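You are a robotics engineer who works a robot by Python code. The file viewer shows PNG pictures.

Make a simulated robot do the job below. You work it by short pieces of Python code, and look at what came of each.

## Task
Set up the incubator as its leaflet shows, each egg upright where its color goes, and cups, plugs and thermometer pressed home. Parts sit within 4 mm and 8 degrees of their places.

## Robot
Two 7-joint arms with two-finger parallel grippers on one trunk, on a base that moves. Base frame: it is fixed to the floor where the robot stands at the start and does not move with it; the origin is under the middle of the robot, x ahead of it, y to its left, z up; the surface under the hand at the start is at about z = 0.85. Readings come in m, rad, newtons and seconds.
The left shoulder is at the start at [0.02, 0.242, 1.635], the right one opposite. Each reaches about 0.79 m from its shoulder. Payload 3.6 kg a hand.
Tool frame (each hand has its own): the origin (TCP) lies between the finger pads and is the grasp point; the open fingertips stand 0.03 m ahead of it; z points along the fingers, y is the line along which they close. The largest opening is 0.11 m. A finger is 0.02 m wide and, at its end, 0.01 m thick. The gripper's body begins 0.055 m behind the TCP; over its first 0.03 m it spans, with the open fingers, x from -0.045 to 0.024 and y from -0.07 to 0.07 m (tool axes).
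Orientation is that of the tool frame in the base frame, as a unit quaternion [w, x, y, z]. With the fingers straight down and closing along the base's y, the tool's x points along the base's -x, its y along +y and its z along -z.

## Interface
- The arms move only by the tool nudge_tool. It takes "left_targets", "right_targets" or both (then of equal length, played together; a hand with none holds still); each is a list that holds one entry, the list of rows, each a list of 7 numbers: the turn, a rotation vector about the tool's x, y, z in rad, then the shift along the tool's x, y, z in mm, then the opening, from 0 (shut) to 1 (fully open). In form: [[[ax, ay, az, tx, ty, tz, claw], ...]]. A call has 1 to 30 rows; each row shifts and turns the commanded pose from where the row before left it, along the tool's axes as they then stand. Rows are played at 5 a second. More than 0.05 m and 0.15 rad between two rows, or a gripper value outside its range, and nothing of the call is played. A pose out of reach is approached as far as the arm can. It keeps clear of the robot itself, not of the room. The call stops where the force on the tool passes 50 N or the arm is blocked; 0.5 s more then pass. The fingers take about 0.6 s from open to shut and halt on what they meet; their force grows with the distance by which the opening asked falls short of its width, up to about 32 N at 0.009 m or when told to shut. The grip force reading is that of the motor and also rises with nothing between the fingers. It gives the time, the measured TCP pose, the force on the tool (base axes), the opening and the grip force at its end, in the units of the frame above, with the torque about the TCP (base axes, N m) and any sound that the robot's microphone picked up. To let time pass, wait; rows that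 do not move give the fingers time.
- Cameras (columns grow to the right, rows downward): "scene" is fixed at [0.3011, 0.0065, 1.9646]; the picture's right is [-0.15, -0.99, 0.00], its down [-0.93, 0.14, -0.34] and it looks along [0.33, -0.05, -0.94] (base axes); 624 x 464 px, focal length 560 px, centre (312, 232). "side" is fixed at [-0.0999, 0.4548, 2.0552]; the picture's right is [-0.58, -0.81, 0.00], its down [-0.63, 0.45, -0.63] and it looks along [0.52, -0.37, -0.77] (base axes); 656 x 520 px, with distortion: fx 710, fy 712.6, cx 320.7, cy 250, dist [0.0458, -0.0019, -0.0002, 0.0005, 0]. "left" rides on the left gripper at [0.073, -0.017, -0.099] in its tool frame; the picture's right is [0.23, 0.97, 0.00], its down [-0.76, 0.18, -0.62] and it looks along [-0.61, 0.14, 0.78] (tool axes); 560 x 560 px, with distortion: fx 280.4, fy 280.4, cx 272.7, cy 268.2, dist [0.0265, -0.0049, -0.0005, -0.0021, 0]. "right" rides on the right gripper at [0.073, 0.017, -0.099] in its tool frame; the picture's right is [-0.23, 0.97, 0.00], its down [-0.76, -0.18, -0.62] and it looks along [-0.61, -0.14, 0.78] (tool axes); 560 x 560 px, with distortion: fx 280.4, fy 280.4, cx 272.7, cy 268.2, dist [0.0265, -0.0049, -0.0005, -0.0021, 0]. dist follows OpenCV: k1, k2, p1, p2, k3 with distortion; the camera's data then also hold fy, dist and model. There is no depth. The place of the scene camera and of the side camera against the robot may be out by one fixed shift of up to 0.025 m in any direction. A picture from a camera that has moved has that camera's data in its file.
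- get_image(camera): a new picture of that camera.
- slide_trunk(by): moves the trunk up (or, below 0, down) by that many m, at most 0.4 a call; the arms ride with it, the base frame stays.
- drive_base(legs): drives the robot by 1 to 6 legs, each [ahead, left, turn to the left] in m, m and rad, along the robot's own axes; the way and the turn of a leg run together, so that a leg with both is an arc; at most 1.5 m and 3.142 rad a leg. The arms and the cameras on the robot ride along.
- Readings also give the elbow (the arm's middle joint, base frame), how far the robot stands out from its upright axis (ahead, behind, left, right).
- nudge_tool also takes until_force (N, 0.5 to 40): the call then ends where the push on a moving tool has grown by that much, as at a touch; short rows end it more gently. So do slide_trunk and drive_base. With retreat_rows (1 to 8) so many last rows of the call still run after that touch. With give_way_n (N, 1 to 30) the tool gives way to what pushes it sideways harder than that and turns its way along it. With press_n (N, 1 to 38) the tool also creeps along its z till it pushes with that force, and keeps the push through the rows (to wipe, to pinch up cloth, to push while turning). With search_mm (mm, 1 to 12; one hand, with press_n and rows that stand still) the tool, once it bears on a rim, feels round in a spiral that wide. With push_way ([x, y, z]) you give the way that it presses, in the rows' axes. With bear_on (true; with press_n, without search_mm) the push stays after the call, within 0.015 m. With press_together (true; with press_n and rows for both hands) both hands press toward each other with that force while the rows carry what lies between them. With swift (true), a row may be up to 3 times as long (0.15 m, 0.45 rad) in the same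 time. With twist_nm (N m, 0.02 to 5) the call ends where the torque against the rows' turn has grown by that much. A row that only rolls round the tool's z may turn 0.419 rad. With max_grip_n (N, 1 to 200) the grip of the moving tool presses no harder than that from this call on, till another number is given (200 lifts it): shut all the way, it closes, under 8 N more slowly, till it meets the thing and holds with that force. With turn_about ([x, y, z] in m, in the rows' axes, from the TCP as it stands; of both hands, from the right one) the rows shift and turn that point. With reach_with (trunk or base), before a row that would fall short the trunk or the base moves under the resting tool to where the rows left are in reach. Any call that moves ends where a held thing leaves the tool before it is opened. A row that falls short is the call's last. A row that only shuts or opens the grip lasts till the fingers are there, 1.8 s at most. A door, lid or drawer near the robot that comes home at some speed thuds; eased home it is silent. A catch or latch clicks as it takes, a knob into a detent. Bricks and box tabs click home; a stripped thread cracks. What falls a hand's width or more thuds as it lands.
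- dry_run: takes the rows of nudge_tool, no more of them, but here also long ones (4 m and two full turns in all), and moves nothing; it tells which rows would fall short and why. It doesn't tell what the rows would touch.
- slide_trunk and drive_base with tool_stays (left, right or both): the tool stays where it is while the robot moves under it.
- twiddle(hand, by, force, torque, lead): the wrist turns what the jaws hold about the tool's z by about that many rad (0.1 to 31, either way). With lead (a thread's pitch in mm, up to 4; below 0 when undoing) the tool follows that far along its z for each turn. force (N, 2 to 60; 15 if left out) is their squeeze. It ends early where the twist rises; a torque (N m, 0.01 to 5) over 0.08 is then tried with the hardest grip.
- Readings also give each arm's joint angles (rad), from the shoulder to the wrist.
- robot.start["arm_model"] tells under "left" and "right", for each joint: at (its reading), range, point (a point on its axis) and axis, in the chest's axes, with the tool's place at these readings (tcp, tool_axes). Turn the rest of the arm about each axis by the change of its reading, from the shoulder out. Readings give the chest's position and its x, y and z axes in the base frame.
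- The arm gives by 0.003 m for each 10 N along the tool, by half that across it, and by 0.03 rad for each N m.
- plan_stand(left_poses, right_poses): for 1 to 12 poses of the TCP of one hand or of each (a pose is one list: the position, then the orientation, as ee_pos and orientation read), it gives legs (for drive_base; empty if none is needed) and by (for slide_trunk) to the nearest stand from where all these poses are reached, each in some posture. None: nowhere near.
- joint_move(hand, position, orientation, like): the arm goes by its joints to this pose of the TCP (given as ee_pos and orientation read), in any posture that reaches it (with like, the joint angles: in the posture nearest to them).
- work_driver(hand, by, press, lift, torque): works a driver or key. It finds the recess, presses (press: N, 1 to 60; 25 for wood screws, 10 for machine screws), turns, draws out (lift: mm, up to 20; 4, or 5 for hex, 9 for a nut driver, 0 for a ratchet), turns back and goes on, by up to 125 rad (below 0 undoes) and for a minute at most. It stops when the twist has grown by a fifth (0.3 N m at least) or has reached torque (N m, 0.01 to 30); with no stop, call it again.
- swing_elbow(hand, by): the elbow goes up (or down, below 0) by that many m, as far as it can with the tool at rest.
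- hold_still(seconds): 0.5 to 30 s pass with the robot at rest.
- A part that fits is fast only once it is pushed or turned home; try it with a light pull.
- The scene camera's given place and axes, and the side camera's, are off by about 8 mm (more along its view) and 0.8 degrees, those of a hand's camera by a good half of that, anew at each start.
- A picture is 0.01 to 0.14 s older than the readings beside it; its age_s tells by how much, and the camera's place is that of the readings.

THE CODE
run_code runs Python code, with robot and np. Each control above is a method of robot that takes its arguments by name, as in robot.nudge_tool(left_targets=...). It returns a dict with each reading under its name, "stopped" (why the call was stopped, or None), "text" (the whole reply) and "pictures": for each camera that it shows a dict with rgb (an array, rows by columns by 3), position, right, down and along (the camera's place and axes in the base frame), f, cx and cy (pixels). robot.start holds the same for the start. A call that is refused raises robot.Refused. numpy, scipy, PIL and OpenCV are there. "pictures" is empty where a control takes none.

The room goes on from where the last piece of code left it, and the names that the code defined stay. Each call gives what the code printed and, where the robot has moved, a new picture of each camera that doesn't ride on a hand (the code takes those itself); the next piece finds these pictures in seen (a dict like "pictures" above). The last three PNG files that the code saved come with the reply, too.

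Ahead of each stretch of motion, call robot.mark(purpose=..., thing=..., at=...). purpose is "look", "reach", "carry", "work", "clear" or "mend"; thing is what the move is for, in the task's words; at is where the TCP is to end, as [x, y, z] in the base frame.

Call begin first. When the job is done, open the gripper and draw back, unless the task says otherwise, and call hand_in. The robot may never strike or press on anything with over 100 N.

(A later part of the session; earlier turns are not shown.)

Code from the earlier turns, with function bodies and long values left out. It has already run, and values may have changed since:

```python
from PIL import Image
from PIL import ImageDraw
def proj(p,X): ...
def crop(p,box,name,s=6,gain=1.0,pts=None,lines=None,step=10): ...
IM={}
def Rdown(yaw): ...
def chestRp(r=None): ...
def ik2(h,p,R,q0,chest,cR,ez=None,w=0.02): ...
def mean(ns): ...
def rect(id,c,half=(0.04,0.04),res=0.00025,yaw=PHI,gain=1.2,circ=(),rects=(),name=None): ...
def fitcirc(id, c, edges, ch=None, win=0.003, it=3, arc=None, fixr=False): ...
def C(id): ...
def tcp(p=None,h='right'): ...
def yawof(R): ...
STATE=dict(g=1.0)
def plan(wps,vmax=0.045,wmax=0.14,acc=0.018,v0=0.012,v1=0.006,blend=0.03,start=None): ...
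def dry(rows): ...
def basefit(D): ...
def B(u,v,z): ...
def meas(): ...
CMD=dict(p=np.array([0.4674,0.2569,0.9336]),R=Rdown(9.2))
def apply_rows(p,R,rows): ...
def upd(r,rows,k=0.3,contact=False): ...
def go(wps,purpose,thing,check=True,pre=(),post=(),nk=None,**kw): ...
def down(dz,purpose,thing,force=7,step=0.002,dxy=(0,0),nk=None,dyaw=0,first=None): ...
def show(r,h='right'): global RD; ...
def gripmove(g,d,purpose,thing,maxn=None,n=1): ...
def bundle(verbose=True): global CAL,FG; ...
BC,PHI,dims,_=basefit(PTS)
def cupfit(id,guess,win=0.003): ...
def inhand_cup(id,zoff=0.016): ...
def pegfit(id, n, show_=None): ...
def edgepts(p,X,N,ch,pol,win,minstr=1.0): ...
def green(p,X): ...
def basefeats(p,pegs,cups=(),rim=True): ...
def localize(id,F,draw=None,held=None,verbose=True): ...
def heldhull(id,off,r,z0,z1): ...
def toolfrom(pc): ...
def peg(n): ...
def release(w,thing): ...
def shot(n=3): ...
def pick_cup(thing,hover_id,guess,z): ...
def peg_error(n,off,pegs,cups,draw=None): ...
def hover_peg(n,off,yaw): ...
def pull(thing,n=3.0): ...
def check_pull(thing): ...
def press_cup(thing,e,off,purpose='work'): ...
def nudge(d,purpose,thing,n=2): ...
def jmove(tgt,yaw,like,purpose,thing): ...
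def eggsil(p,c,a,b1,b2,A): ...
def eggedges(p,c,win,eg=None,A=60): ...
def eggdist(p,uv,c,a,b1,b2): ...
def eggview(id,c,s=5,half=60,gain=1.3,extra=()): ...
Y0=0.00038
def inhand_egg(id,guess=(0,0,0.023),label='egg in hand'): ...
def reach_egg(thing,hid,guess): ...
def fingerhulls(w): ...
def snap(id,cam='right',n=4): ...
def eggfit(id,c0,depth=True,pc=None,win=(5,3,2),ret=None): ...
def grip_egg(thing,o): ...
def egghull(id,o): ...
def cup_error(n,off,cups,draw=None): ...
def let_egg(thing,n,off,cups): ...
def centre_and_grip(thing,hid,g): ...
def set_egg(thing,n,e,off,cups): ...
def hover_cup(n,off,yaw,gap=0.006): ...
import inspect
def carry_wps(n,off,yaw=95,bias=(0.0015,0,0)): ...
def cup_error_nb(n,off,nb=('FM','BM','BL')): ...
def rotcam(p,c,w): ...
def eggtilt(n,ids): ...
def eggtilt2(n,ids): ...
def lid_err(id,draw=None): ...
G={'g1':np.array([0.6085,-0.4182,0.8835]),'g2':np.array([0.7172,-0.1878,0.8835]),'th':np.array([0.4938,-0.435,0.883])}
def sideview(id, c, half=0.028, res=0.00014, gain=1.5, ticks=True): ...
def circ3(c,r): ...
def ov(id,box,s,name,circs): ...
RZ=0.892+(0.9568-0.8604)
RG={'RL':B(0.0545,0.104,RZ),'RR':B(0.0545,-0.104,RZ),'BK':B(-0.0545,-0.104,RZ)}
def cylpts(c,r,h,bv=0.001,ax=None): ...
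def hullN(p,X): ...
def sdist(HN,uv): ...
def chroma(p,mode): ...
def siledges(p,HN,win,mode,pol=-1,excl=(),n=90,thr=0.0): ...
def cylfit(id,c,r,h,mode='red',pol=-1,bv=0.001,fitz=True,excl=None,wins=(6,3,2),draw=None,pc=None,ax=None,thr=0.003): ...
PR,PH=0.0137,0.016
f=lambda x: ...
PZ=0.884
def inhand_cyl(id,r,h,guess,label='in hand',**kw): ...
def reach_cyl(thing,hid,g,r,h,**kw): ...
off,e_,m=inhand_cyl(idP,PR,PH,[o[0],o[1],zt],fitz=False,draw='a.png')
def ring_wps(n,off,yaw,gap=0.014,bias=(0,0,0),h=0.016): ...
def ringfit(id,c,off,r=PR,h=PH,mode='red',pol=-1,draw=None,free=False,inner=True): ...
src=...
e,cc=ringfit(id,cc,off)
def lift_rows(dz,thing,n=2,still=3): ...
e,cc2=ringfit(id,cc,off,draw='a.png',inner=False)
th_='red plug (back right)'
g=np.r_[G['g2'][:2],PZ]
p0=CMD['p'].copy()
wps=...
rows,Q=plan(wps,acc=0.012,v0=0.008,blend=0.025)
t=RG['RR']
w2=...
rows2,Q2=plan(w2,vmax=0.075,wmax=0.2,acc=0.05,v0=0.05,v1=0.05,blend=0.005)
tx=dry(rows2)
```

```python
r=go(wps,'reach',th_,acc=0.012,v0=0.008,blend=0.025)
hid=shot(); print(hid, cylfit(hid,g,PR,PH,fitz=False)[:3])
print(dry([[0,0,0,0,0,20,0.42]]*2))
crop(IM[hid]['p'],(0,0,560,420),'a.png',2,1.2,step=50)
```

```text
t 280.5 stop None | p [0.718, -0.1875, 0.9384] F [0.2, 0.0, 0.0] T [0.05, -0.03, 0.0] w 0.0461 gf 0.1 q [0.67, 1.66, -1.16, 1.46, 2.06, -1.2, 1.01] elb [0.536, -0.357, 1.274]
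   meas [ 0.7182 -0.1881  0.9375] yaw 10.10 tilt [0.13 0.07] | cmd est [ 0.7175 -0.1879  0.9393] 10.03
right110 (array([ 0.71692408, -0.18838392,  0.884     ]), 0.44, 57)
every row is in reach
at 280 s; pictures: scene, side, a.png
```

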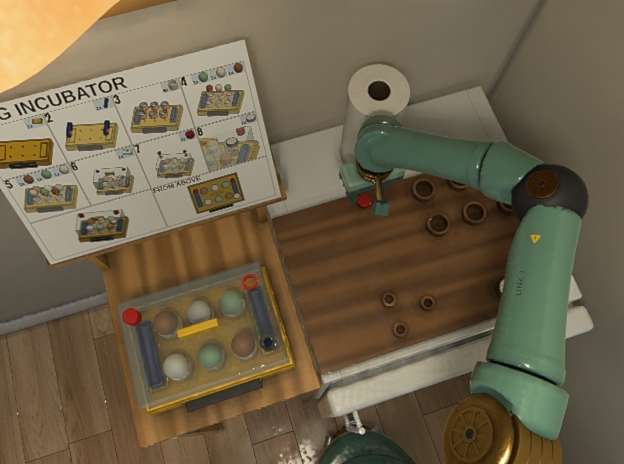

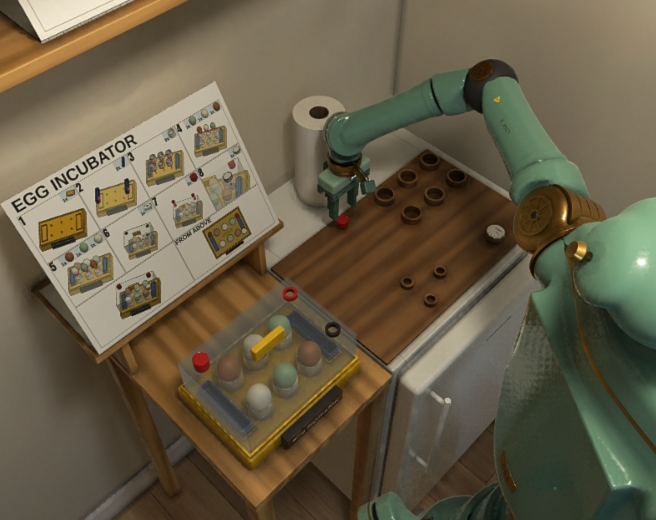

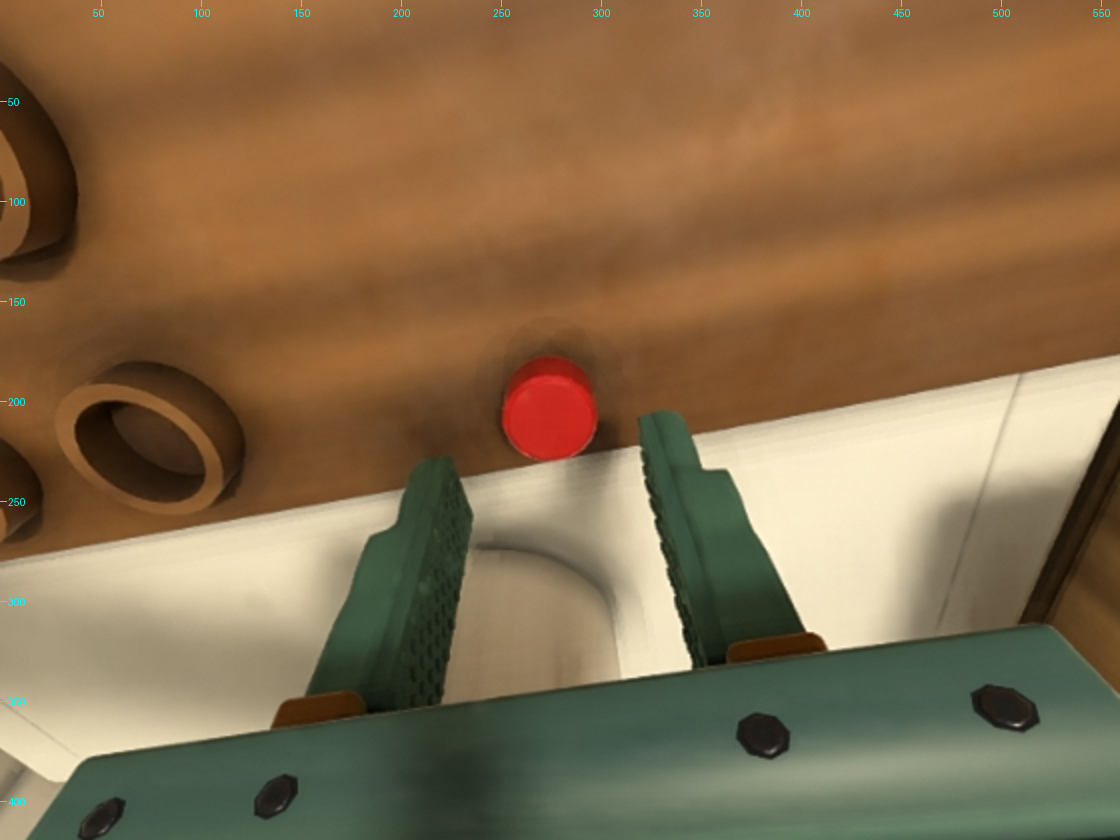

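```python
def reach_cyl(thing,hid,g,r,h,dz=0.0175,**kw):
    p,R=tcp(IM[hid]['p']); c,e_,m,uv=cylfit(hid,g,r,h,fitz=False,**kw); print('seen',c.round(4),e_,m)
    assert e_<0.6 and m>35
    t=CMD['p'].copy(); t[:2]+=0.85*(c-R[:,1]*Y0-p)[:2]; t[2]=g[2]+dz
    go([(t,None,None)],'reach',thing,v0=0.008,v1=0.003,acc=0.006)
    id=shot(); p,R=tcp(IM[id]['p']); o,e_,m=inhand_cyl(id,r,h,R.T@(c-p),'before closing',fitz=False,draw='a.png',**kw)
    assert e_<0.7 and m>30 and np.abs(o[:2]).max()<0.004
    return id,o
id,o=reach_cyl(th_,hid,g,PR,PH)
assert abs(o[1]-Y0)<0.0012
r=gripmove(0,None,'reach',th_,30)
idP=shot(); p,R=tcp(IM[idP]['p']); zt=(p[2]+r['right_ee_pos'][2])/2-PZ
off,e_,m=inhand_cyl(idP,PR,PH,[o[0],o[1],zt],fitz=False,draw='a.png')
RG['RR']=B(0.0545,-0.104,RZ)+[-0.0005,0,0]
t,p0=ring_wps('RR',off,70,gap=0.012)
wps=[([p0[0]-0.004,p0[1],0.975],None,None),([0.60,-0.07,1.062],50,None),([t[0]+0.003,t[1]-0.015,1.062],70,None),(t,70,None)]
rows,Q=plan(wps,acc=0.012,v0=0.008,v1=0.004,blend=0.025); print(len(rows),t); print(dry(rows+[[0,0,0,0,0,16,0]]*2)[:900]); print(Q[:,:4].round(3))
```

```text
seen [ 0.7169 -0.1884  0.884 ] 0.44 57
t 281.9 stop None | p [0.7163, -0.1885, 0.9027] F [-1.0, 0.6, -0.3] T [0.01, 0.02, -0.02] w 0.0461 gf 0.2 q [0.64, 1.6, -1.19, 1.4, 2.02, -1.11, 0.97] elb [0.536, -0.345, 1.256]
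   meas [ 0.7167 -0.1885  0.9026] yaw 10.14 tilt [0.18 0.05] | cmd est [ 0.7164 -0.1881  0.9018] 10.06
before closing [-1.44  0.48 18.57] res 0.23 79
t 282.4 stop None | p [0.7177, -0.1876, 0.9019] F [0.2, 0.9, -0.4] T [0.04, -0.01, 0.01] w 0.0265 gf 31.6 q [0.64, 1.59, -1.19, 1.4, 2.02, -1.11, 0.97] elb [0.536, -0.346, 1.254]
   right_mean force : [-0.14, 0.08, -0.11]
   meas [ 0.7171 -0.1882  0.902 ] yaw 10.09 tilt [ 0.1  -0.03] | cmd est [ 0.7166 -0.1882  0.9019] 10.07
in hand [-1.15  0.18 17.95] res 0.21 54
14 [0.55492462 0.05702241 1.04235258]
every row is in reach
[[ 0.716 -0.189  0.909 10.086]
 [ 0.715 -0.189  0.928 10.086]
 [ 0.713 -0.188  0.958 10.212]
 [ 0.697 -0.172  0.987 15.639]
 [ 0.676 -0.15   1.003 23.115]
 [ 0.655 -0.127  1.02  30.592]
 [ 0.634 -0.105  1.036 38.069]
 [ 0.613 -0.083  1.052 45.546]
 [ 0.594 -0.053  1.062 53.018]
 [ 0.579 -0.014  1.062 60.062]
 [ 0.566  0.021  1.062 66.287]
 [ 0.558  0.045  1.056 69.758]
 [ 0.555  0.055  1.045 70.   ]
 [ 0.555  0.057  1.042 70.   ]]
at 282 s; pictures: scene, side, a.png
```

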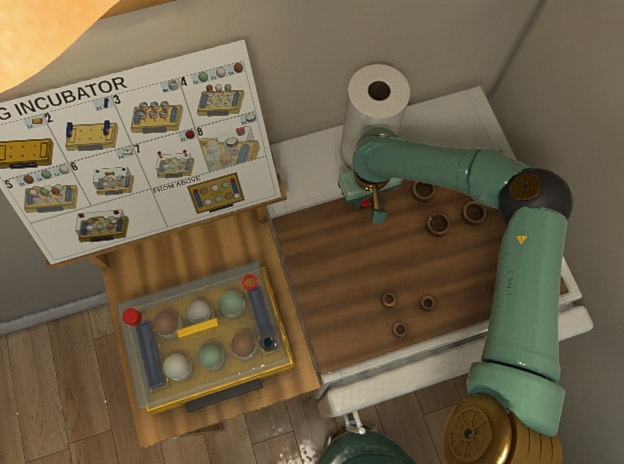

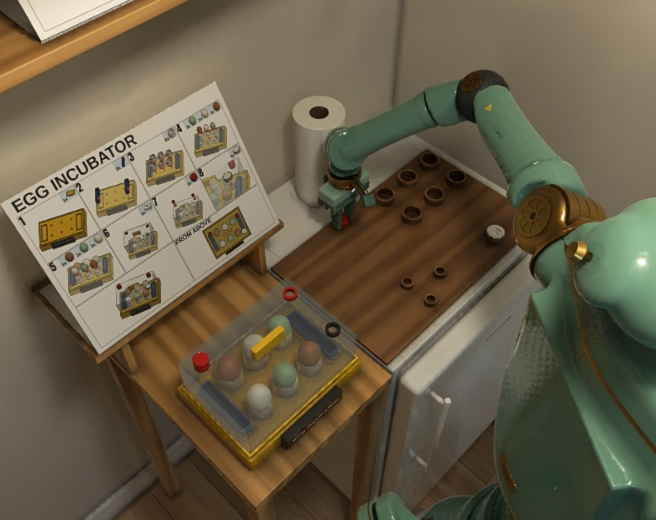

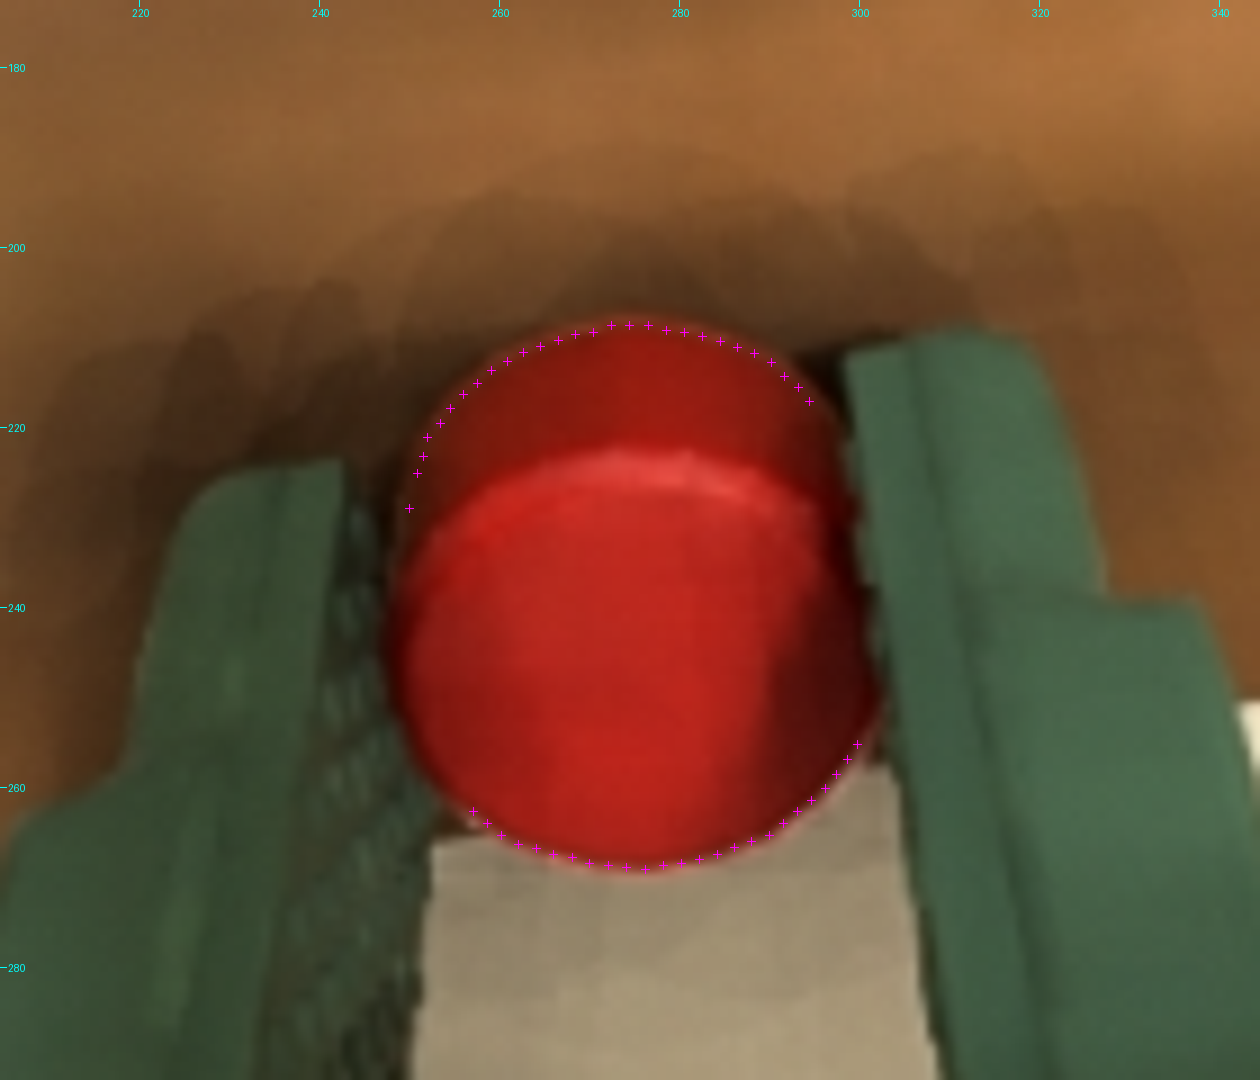

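```python
RZ=0.9868
for k in RG: RG[k][2]=RZ
t,p0=ring_wps('RR',off,70,gap=0.006)
wps=[([p0[0]-0.004,p0[1],0.975],None,None),([0.60,-0.07,1.06],50,None),([t[0]+0.002,t[1]-0.010,1.06],70,None),(t,70,None)]
r=go(wps,'carry',th_,acc=0.011,v0=0.008,v1=0.003,blend=0.022)
id=shot(); o2,e_,m=inhand_cyl(id,PR,PH,off,fitz=False)
e,cc=ringfit(id,RG['RR'],off,draw='a.png',inner=False)
print(dry([[0,0,0,0,0,9,0]]*3))
```

```text
t 285.5 stop None | p [0.5551, 0.0567, 1.0331] F [-1.1, -0.6, -0.1] T [0.01, -0.01, -0.03] w 0.0262 gf 32.7 q [0.96, 1.13, -0.82, 1.83, 2.08, -2.15, 1.19] elb [0.555, -0.23, 1.183]
   meas [0.555  0.0569 1.0339] yaw 69.79 tilt [-0.08  0.2 ] | cmd est [0.5549 0.057  1.0345] 69.94
in hand [-1.06  0.26 17.95] res 0.31 47
ring [0.5553 0.057  0.9868] [13.55  8.7   8.8 ] res 0.10 47 0 | tip - ring mm [-0.36  1.43  5.92]
every row is in reach
at 286 s; pictures: scene, side, a.png
```

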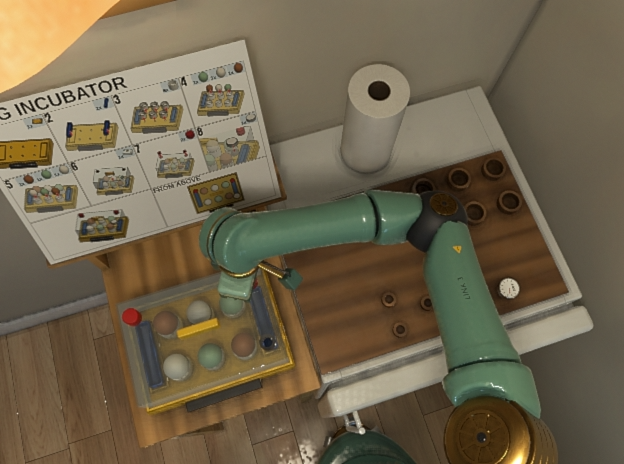

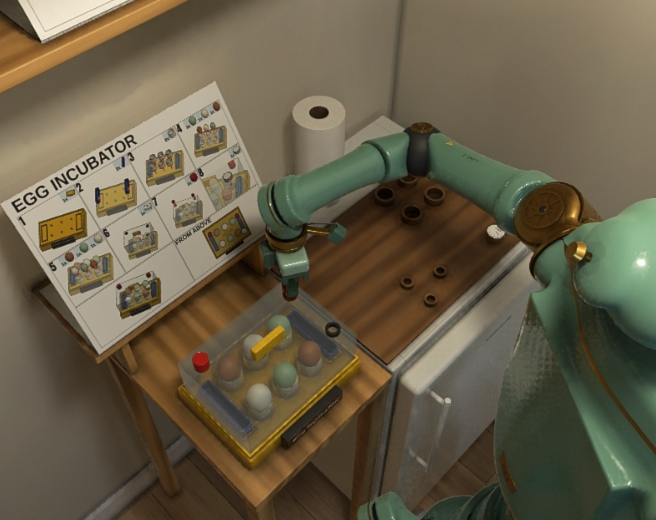

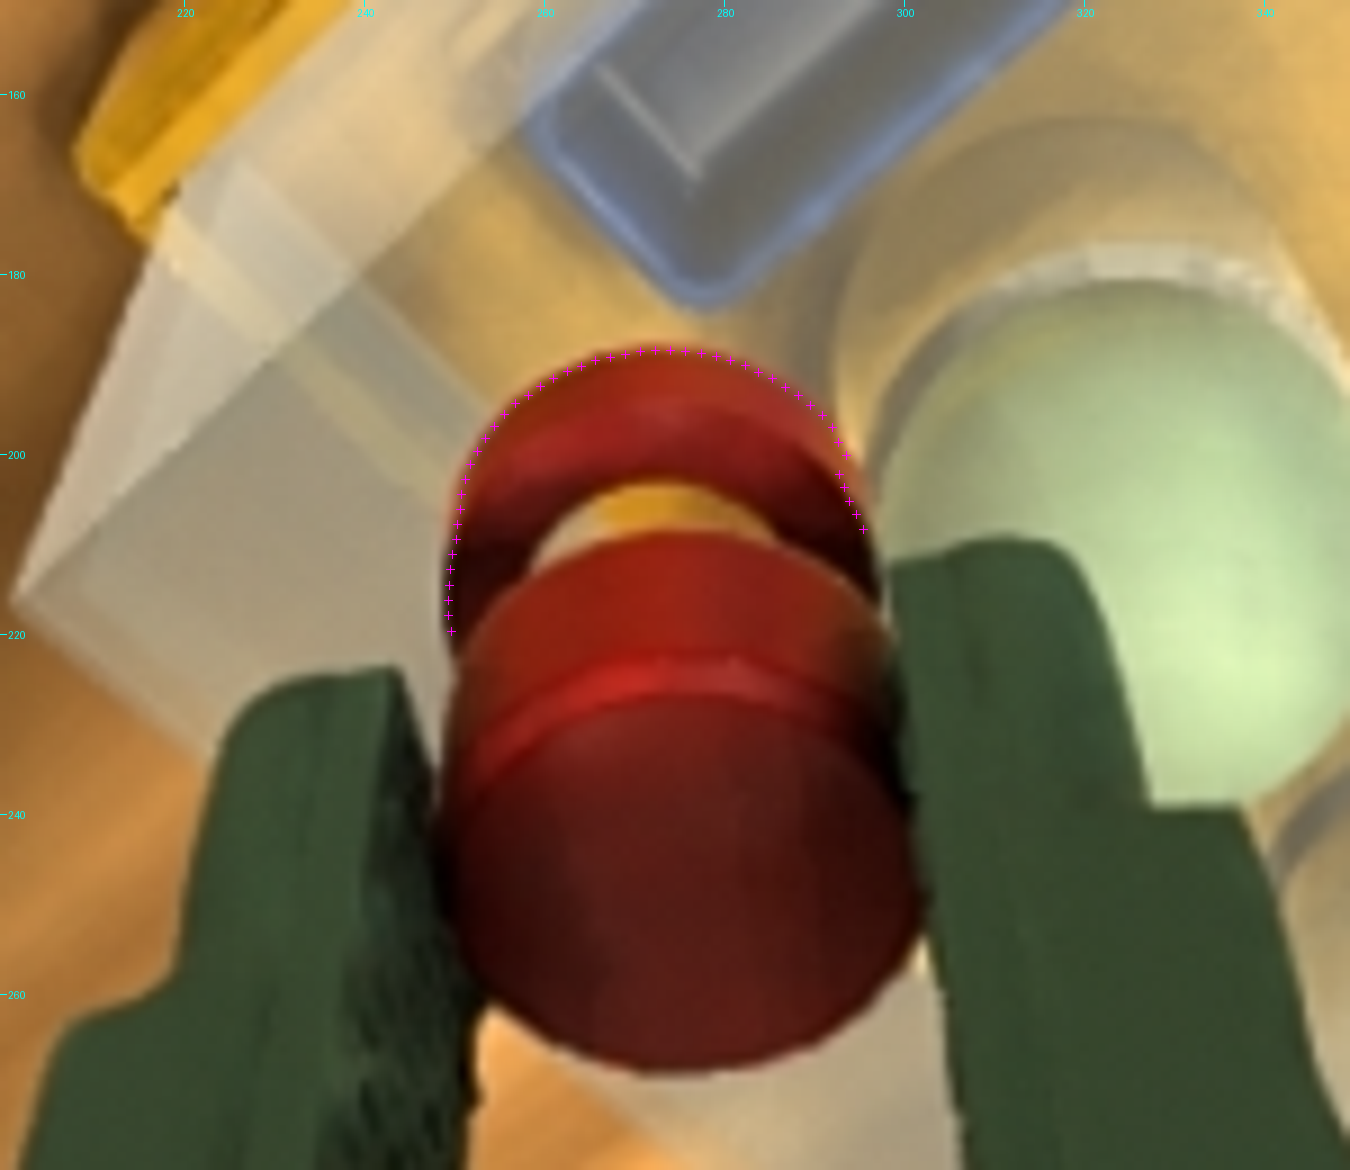

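```python
r=down(e[2]+0.008+0.011,'work',th_,force=18,step=0.0015,dxy=-0.85*e[:2],first=[0.001,0.002])
id=shot(); o2,e_,m=inhand_cyl(id,PR,PH,off,fitz=False); e,cc2=ringfit(id,cc,off,draw='a.png',inner=False)
```

```text
t 289.2 stop stopped in row 16 (right hand): the force on the tool changed by as much as was asked; the | p [0.5565, 0.056, 1.0195] F [0.6, 0.3, 2.6] T [0.02, 0.01, 0.0] w 0.0262 gf 32.7 q [0.92, 1.13, -0.81, 1.83, 2.01, -2.1, 1.15] elb [0.55, -0.235, 1.18]
   heard : snap
   meas [0.5561 0.0558 1.0203] yaw 69.88 tilt [0.25 0.52] | cmd est [0.5552 0.0558 1.0195] 69.94
in hand [-1.13 -0.04 17.95] res 0.43 40
ring [0.5565 0.0574 0.9868] [13.56  8.7   8.8 ] res 0.16 29 0 | tip - ring mm [-0.36 -0.33 -7.65]
at 289 s; pictures: scene, side, a.png
```

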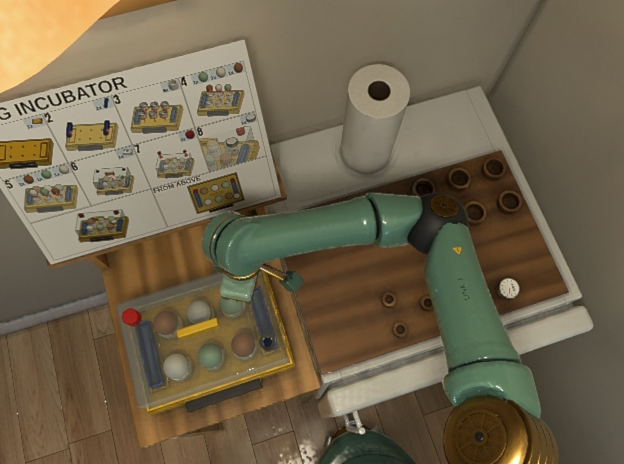

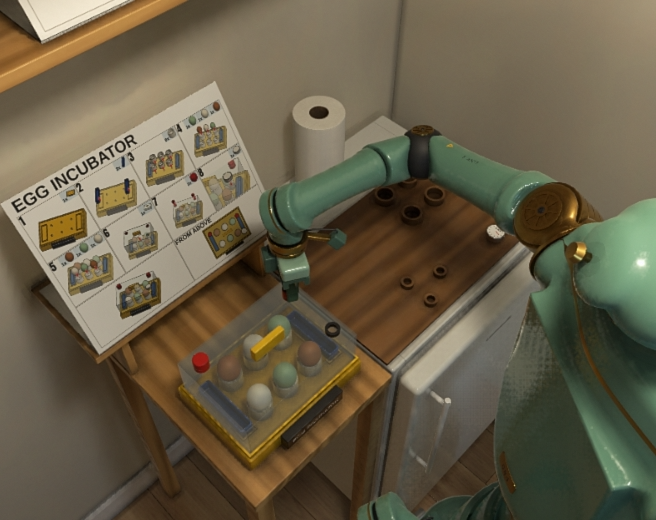

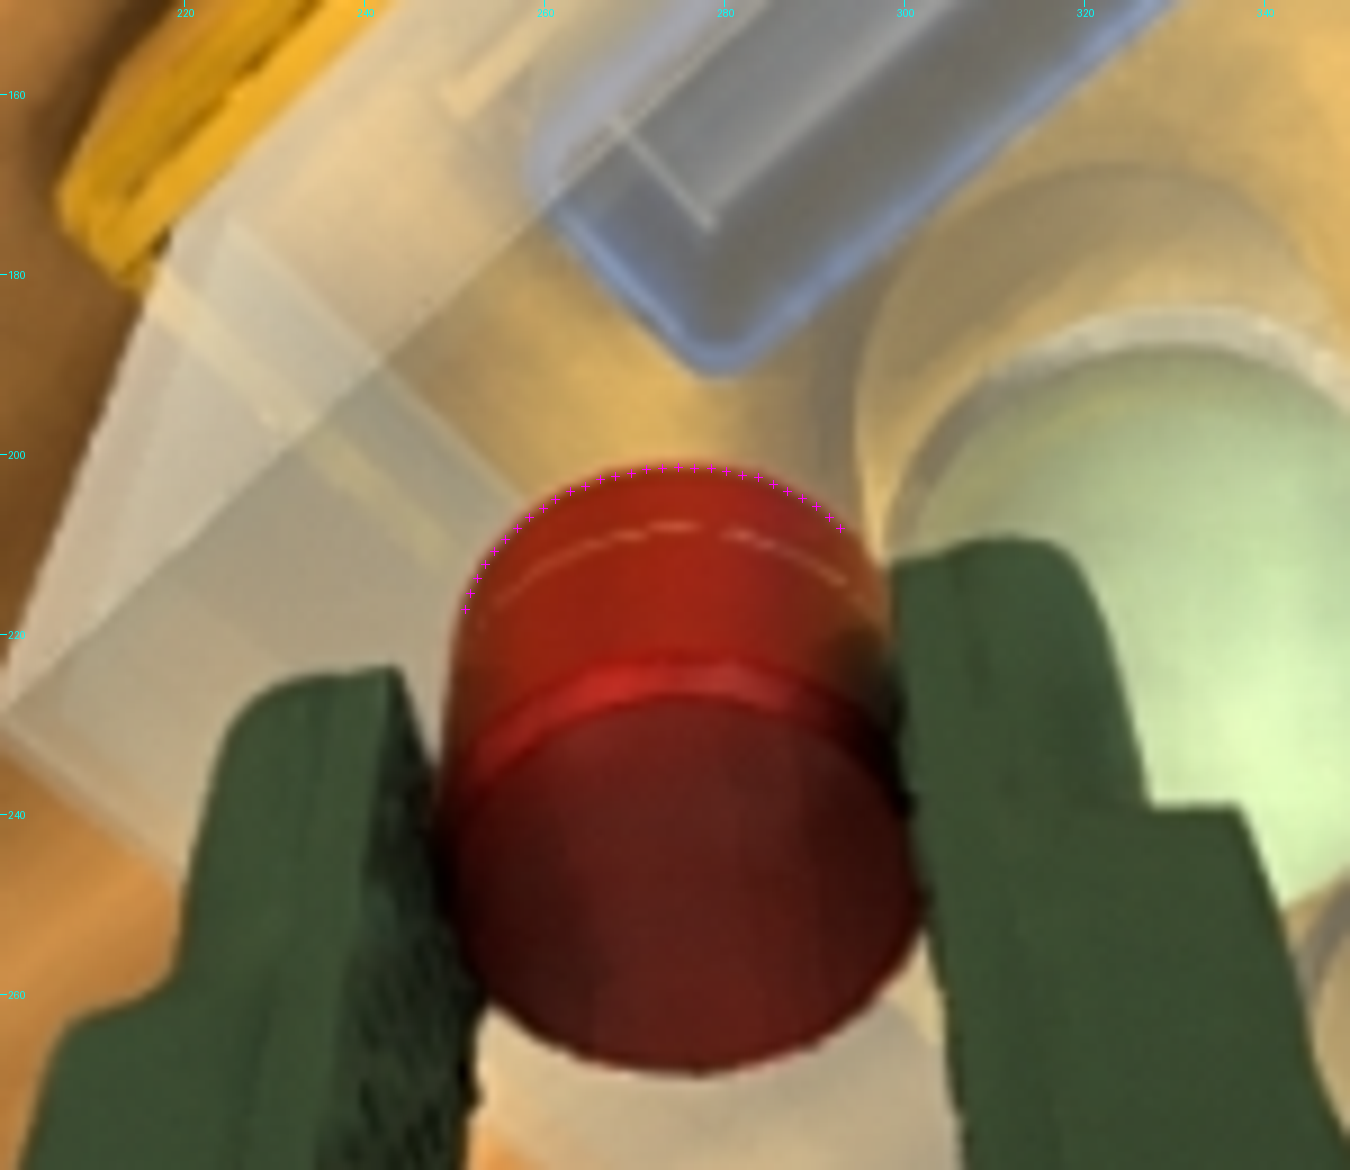

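```python
r=lift_rows(0.0021,th_,n=1)
id=shot(); e,cc2=ringfit(id,cc,off,draw='a.png',inner=False)
ims=[rect(i,[0.4938,-0.435,0.884],(0.028,0.028),0.00014,PHI,1.2,circ=[0.02]) for i in ('right34','right35','right31','right30')]
W=Image.new('RGB',(1600,400)); [W.paste(im,(400*k,0)) for k,im in enumerate(ims)]; W.save('b.png')
```

```text
t 290.1 stop None | p [0.5562, 0.0555, 1.0198] F [-0.3, 1.2, -3.6] T [0.05, -0.01, -0.03] w 0.0262 gf 32.0 q [0.92, 1.13, -0.82, 1.83, 2.02, -2.11, 1.16] elb [0.55, -0.234, 1.176]
   right_mean force : [0.06, 1.23, -2.99]
   meas [0.5558 0.0558 1.0199] yaw 69.90 tilt [0.06 0.08] | cmd est [0.5552 0.0558 1.021 ] 69.94
ring [0.5558 0.0573 0.9868] [13.56  8.7   8.8 ] res 0.11 29 0 | tip - ring mm [-0.07  0.04 -8.68]
at 290 s; pictures: scene, side, a.png, b.png
```

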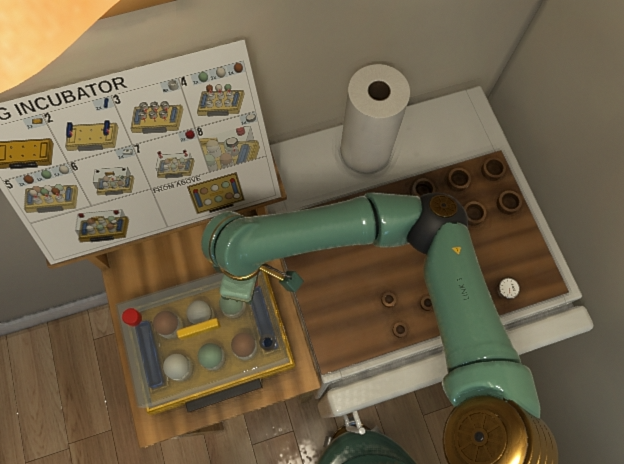

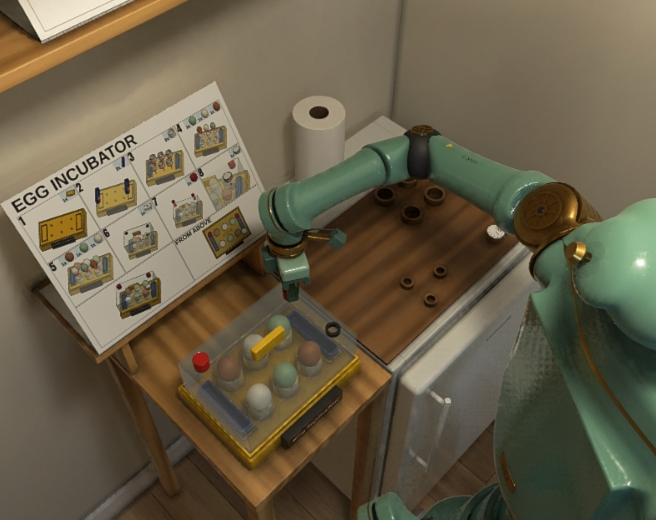

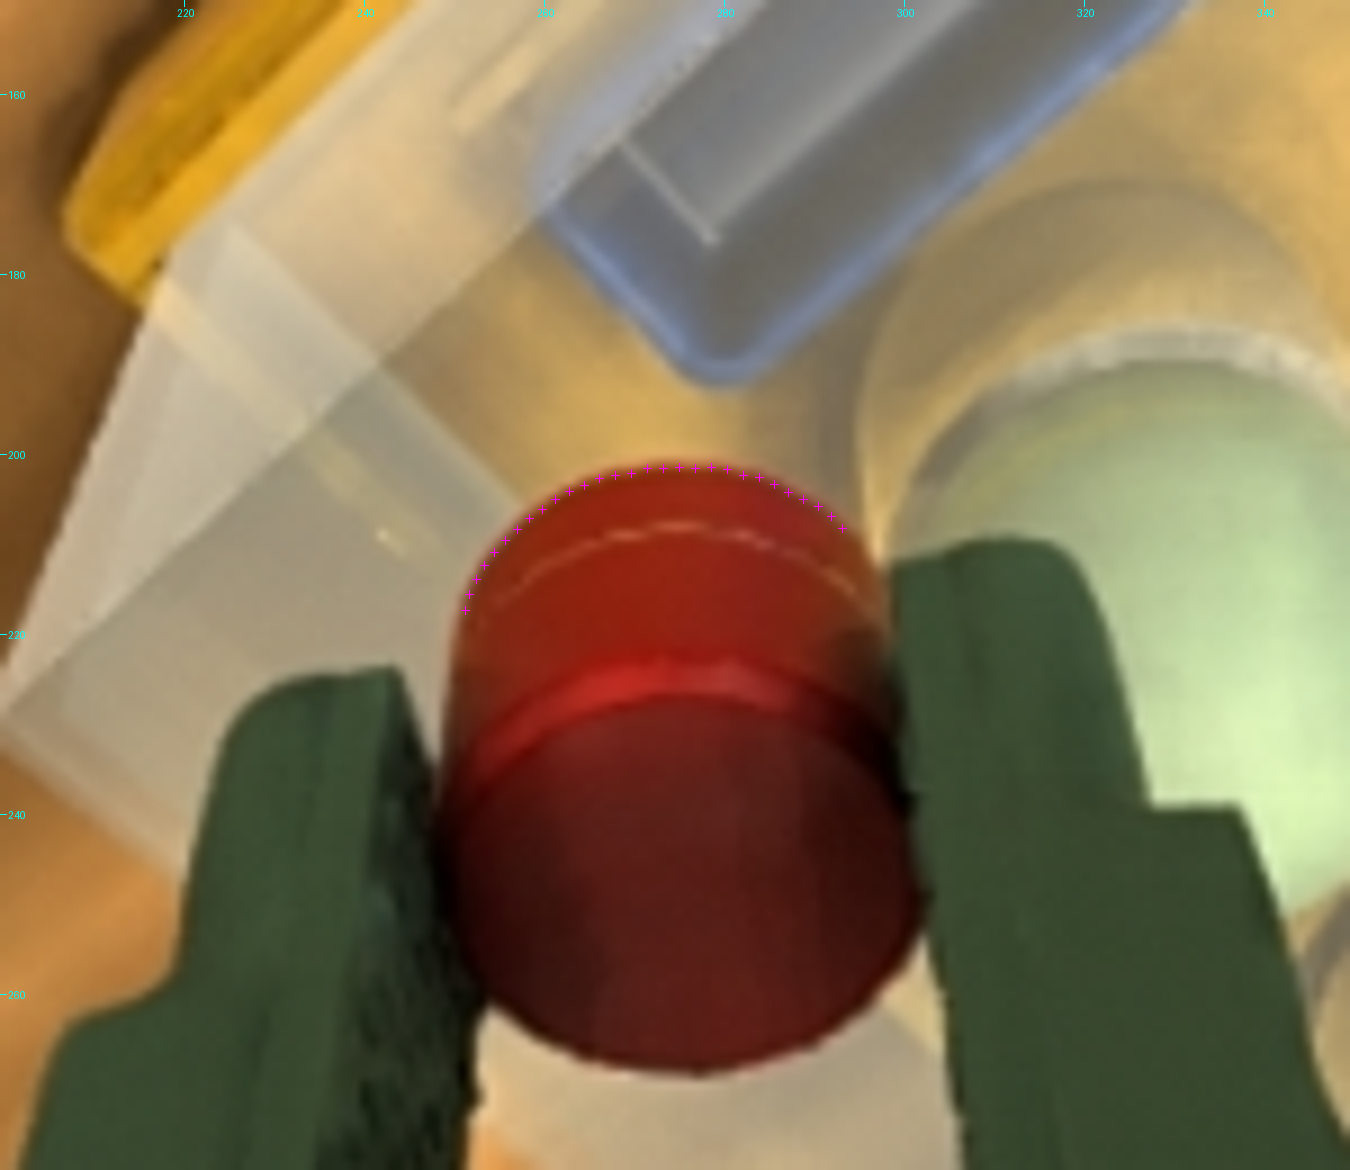

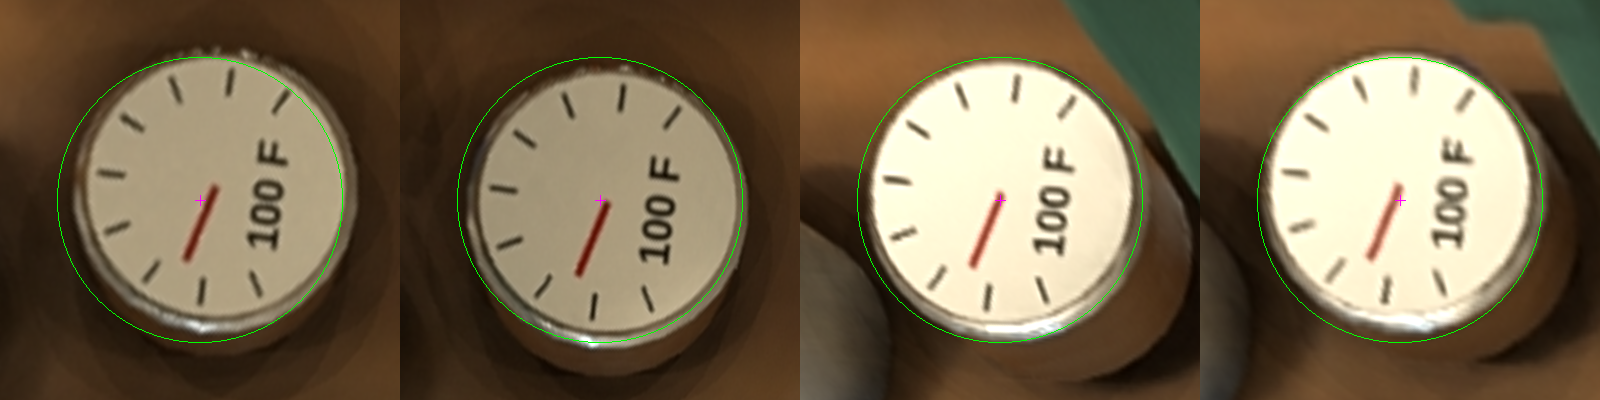

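```python
r=release(0.046,th_)
th_='thermometer'; g=np.array([0.4940,-0.4355,0.884]); p0=CMD['p'].copy(); t=RG['BK']
for yp in (100,120,150):
    wps=[([p0[0],p0[1],1.06],70,None),([0.54,-0.10,1.055],70+(yp-70)*0.35,0.058),([g[0]+0.004,g[1]+0.03,0.995],yp,None),([g[0],g[1],0.94],yp,None)]
    w2=wps+[([g[0],g[1],0.90],yp,None),([g[0],g[1],0.98],yp,None),([0.47,-0.10,1.06],yp-60,None),([t[0],t[1],1.06],yp-83.5,None),([t[0],t[1],1.008],yp-83.5,None)]
    rows2,Q2=plan(w2,vmax=0.06,wmax=0.2,acc=0.05,v0=0.05,v1=0.05,blend=0.005); tx=dry(rows2); print(yp,len(rows2),tx[:500])
ch,cR=chestRp()
for ez in (1.05,1.15,1.3,1.4):
    for q0 in ([0.85,2.15,-1.9,1.74,2.25,-0.64,-1.3],[-0.9,0.4,0.98,2.4,1.8,-2.25,-1]):
        qq,err,el=ik2('right',[g[0],g[1],0.9],Rdown(110),np.array(q0),ch,cR,ez); print(ez,qq.round(2),round(err,4),el.round(3))
```

```text
t 291.2 stop None | p [0.556, 0.0553, 1.0213] F [0.2, -0.2, -0.4] T [-0.02, -0.02, 0.02] w 0.0462 gf 0.1 q [0.92, 1.13, -0.82, 1.83, 2.02, -2.11, 1.16] elb [0.55, -0.234, 1.176]
   right_mean force : [0.3, 0.61, -0.67]
100 21 right hand would fall short: row 15, 16, 17, 18, 19 (row 15: joint 4 at its end (1 is at the shoulder); short by 0.018 m and 0.052 rad; another posture of the arm reaches the last pose; with reach_with the robot looks for a place from which the rows are in reach)
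120 21 right hand would fall short: row 15, 16, 17, 18, 19 (row 15: joint 4 at its end (1 is at the shoulder); short by 0.018 m and 0.052 rad; another posture of the arm reaches the last pose; with reach_with the robot looks for a place from which the rows are in reach)
150 21 right hand would fall short: row 15, 16, 17, 18, 19 (row 15: joint 4 at its end (1 is at the shoulder); short by 0.02 m and 0.052 rad; another posture of the arm reaches the last pose; with reach_with the robot looks for a place from which the rows are in reach)
1.05 [ 1.5   2.55 -2.25  2.01  1.59 -0.97 -1.07] 0.0037 [ 0.31  -0.527  1.287]
1.05 [-0.72  0.11  1.32  2.02  1.62 -2.23 -1.03] 0.0 [ 0.207 -0.441  1.05 ]
1.15 [ 1.49  2.55 -2.25  2.01  1.59 -0.96 -1.07] 0.0022 [ 0.31  -0.527  1.29 ]
1.15 [-1.12  0.26  1.1   2.02  1.6  -1.69 -1.05] 0.0 [ 0.22  -0.509  1.15 ]
1.3 [ 1.44  2.53 -2.25  2.02  1.59 -0.9  -1.07] 0.0 [ 0.316 -0.525  1.3  ]
1.3 [-1.13  0.27  1.09  2.02  1.6  -1.68 -1.05] 0.0002 [ 0.222 -0.51   1.153]
1.4 [ 0.56  2.09 -2.1   2.02  2.19 -0.02 -1.69] 0.0002 [ 0.469 -0.417  1.378]
1.4 [-1.13  0.27  1.09  2.02  1.6  -1.68 -1.05] 0.0003 [ 0.222 -0.51   1.153]
at 291 s; pictures: scene, side
```

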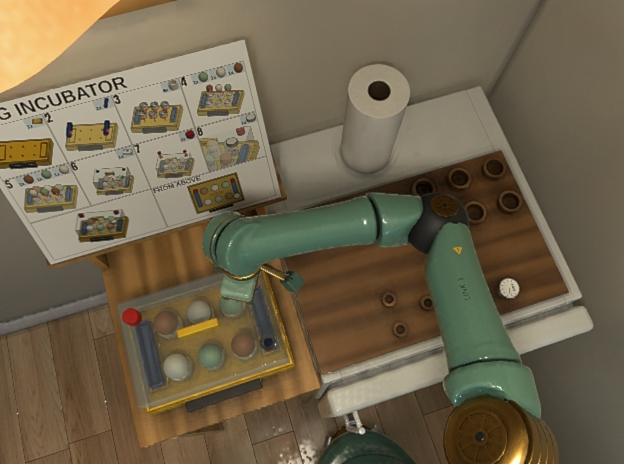

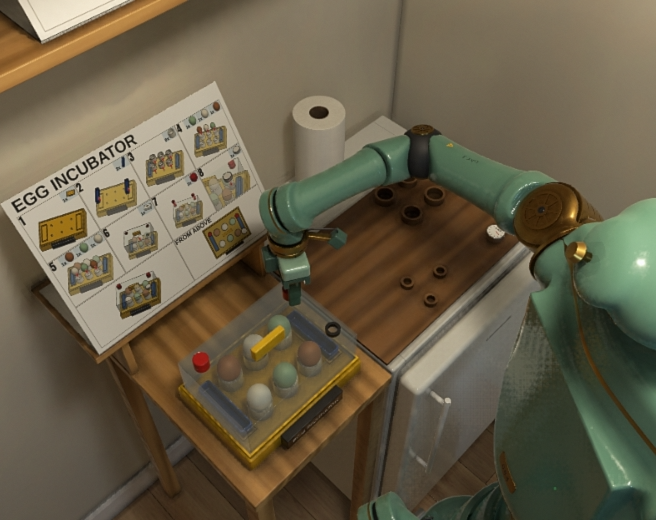

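```python
for yp in (100,120,150):
  for via in ([0.57,-0.28,1.0],[0.60,-0.28,1.0]):
    wps=[([p0[0],p0[1],1.06],70,None),([0.58,-0.20,1.04],70+(yp-70)*0.5,0.058),([g[0]+0.015,g[1]+0.03,0.985],yp,None),([g[0],g[1],0.94],yp,None)]
    w2=wps+[([g[0],g[1],0.90],yp,None),([g[0],g[1],0.95],yp,None),(via,yp-25,None),([via[0]-0.02,-0.09,1.055],yp-55,None),([t[0],t[1],1.055],yp-83.5,None),([t[0],t[1],1.008],yp-83.5,None)]
    rows2,Q2=plan(w2,vmax=0.05,wmax=0.2,acc=0.05,v0=0.05,v1=0.05,blend=0.005); tx=dry(rows2); print(yp,via,len(rows2),tx[:300])
```

```text
100 [0.57, -0.28, 1.0] 25 every row is in reach
100 [0.6, -0.28, 1.0] 26 every row is in reach
120 [0.57, -0.28, 1.0] 25 every row is in reach
120 [0.6, -0.28, 1.0] 26 every row is in reach
150 [0.57, -0.28, 1.0] 25 every row is in reach
150 [0.6, -0.28, 1.0] 26 every row is in reach
at 291 s; pictures: scene, side
```

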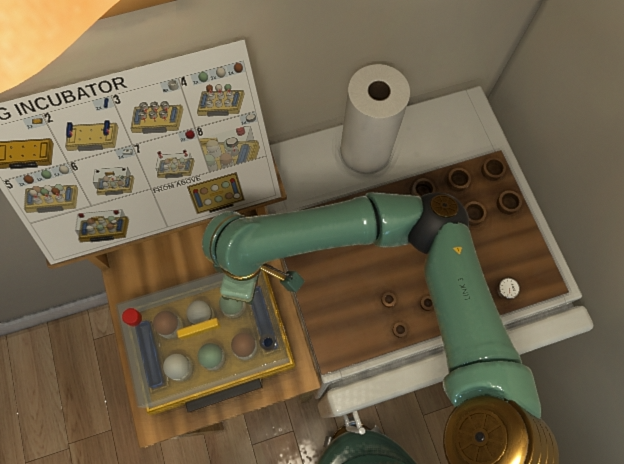

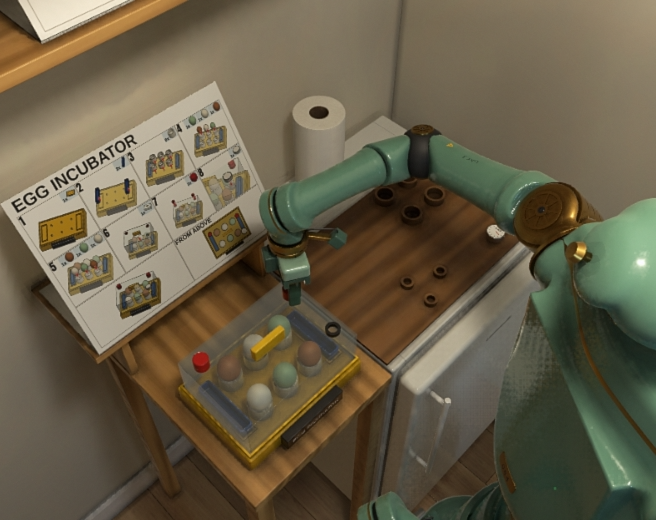

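```python
yp=100
wps=[([p0[0],p0[1],1.062],70,None),([0.58,-0.20,1.04],85,0.058),([g[0]+0.015,g[1]+0.03,0.985],yp,None),([g[0],g[1],0.94],yp,None)]
r=go(wps,'reach',th_,acc=0.012,v0=0.008,blend=0.025)
hid=shot(); print(hid)
crop(IM[hid]['p'],(190,130,370,290),'a.png',7,1.0,step=20,pts=proj(C(hid),np.r_[circ3(g,0.0185)]))
```

```text
t 294.9 stop None | p [0.4931, -0.4337, 0.9396] F [-0.4, -0.1, -0.2] T [-0.03, -0.01, -0.01] w 0.058 gf 0.0 q [0.94, 2.39, -2.12, 2.1, 1.75, -0.49, -1.02] elb [0.376, -0.479, 1.391]
   meas [ 0.4927 -0.4333  0.9398] yaw 99.69 tilt [-0.1   0.08] | cmd est [ 0.4936 -0.4348  0.9399] 99.91
right116
at 295 s; pictures: scene, side, a.png
```

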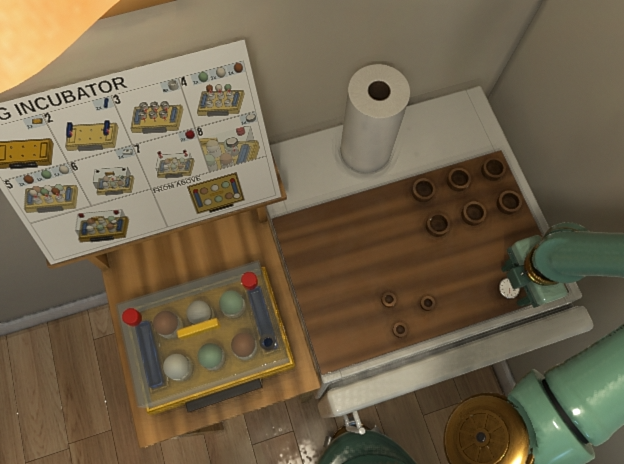

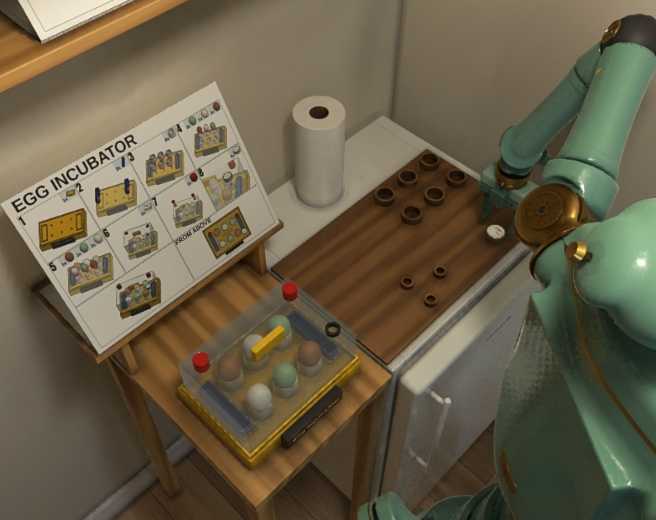

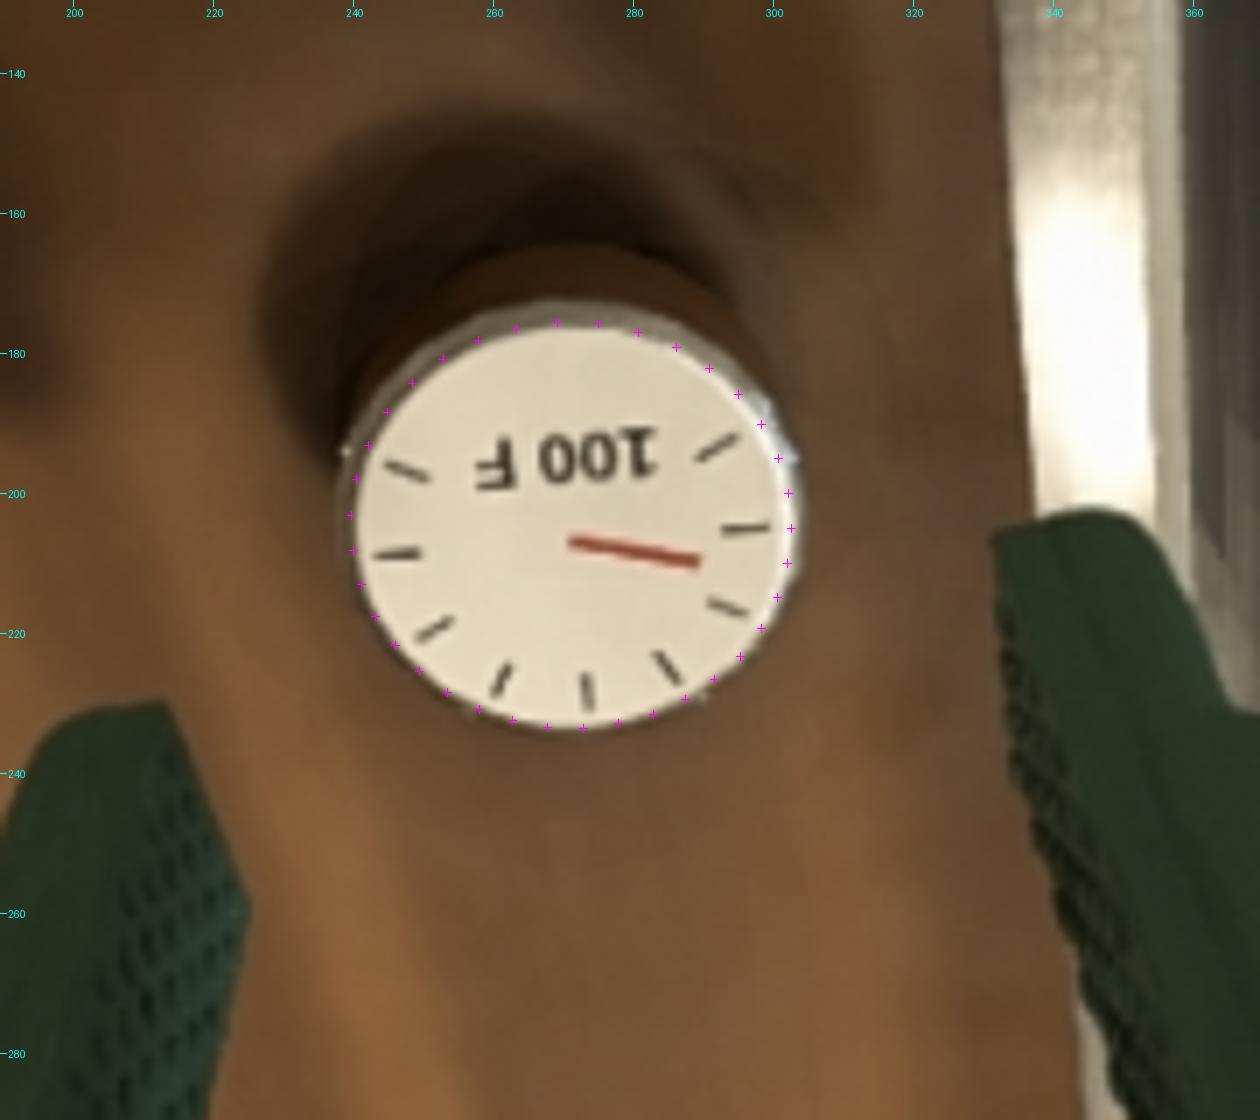

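```python
for z in (0.881,0.883,0.885):
    F=[fitcirc(i,[g[0],g[1],z],[(0.018,-1)]) for i in ('right34','right35','right36','right31','right32','right30',hid)]
    P=np.array([f[0][:2] for f in F]); print(z,P.mean(0).round(4),(P.std(0)*1000).round(2),[round(f[1][0]*1000,2) for f in F],P[-1].round(4))
im,to=sideview('right31',np.array([0.4938,-0.435,0.874]),res=0.00007,gain=1.6); d=ImageDraw.Draw(im)
c=fitcirc('right31',[g[0],g[1],0.883],[(0.018,-1)])[0]
for dz,rr in ((0,0.018),(-0.001,0.02),(-0.015,0.02)): d.line([tuple(x) for x in to(circ3(c+[0,0,dz],rr))],fill=(0,255,0))
im.save('a.png')
```

```text
0.881 [ 0.4957 -0.4346] [0.96 1.59] [np.float64(19.44), np.float64(18.44), np.float64(18.47), np.float64(18.56), np.float64(19.8), np.float64(18.47), np.float64(18.75)] [ 0.4937 -0.4339]
0.883 [ 0.495  -0.4352] [0.8  1.23] [np.float64(19.19), np.float64(18.14), np.float64(18.17), np.float64(18.25), np.float64(18.19), np.float64(18.26), np.float64(18.51)] [ 0.4936 -0.4349]
0.885 [ 0.4943 -0.436 ] [0.87 0.57] [np.float64(17.92), np.float64(17.84), np.float64(17.88), np.float64(17.94), np.float64(17.89), np.float64(18.05), np.float64(18.27)] [ 0.4936 -0.4359]
at 295 s; pictures: a.png
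```

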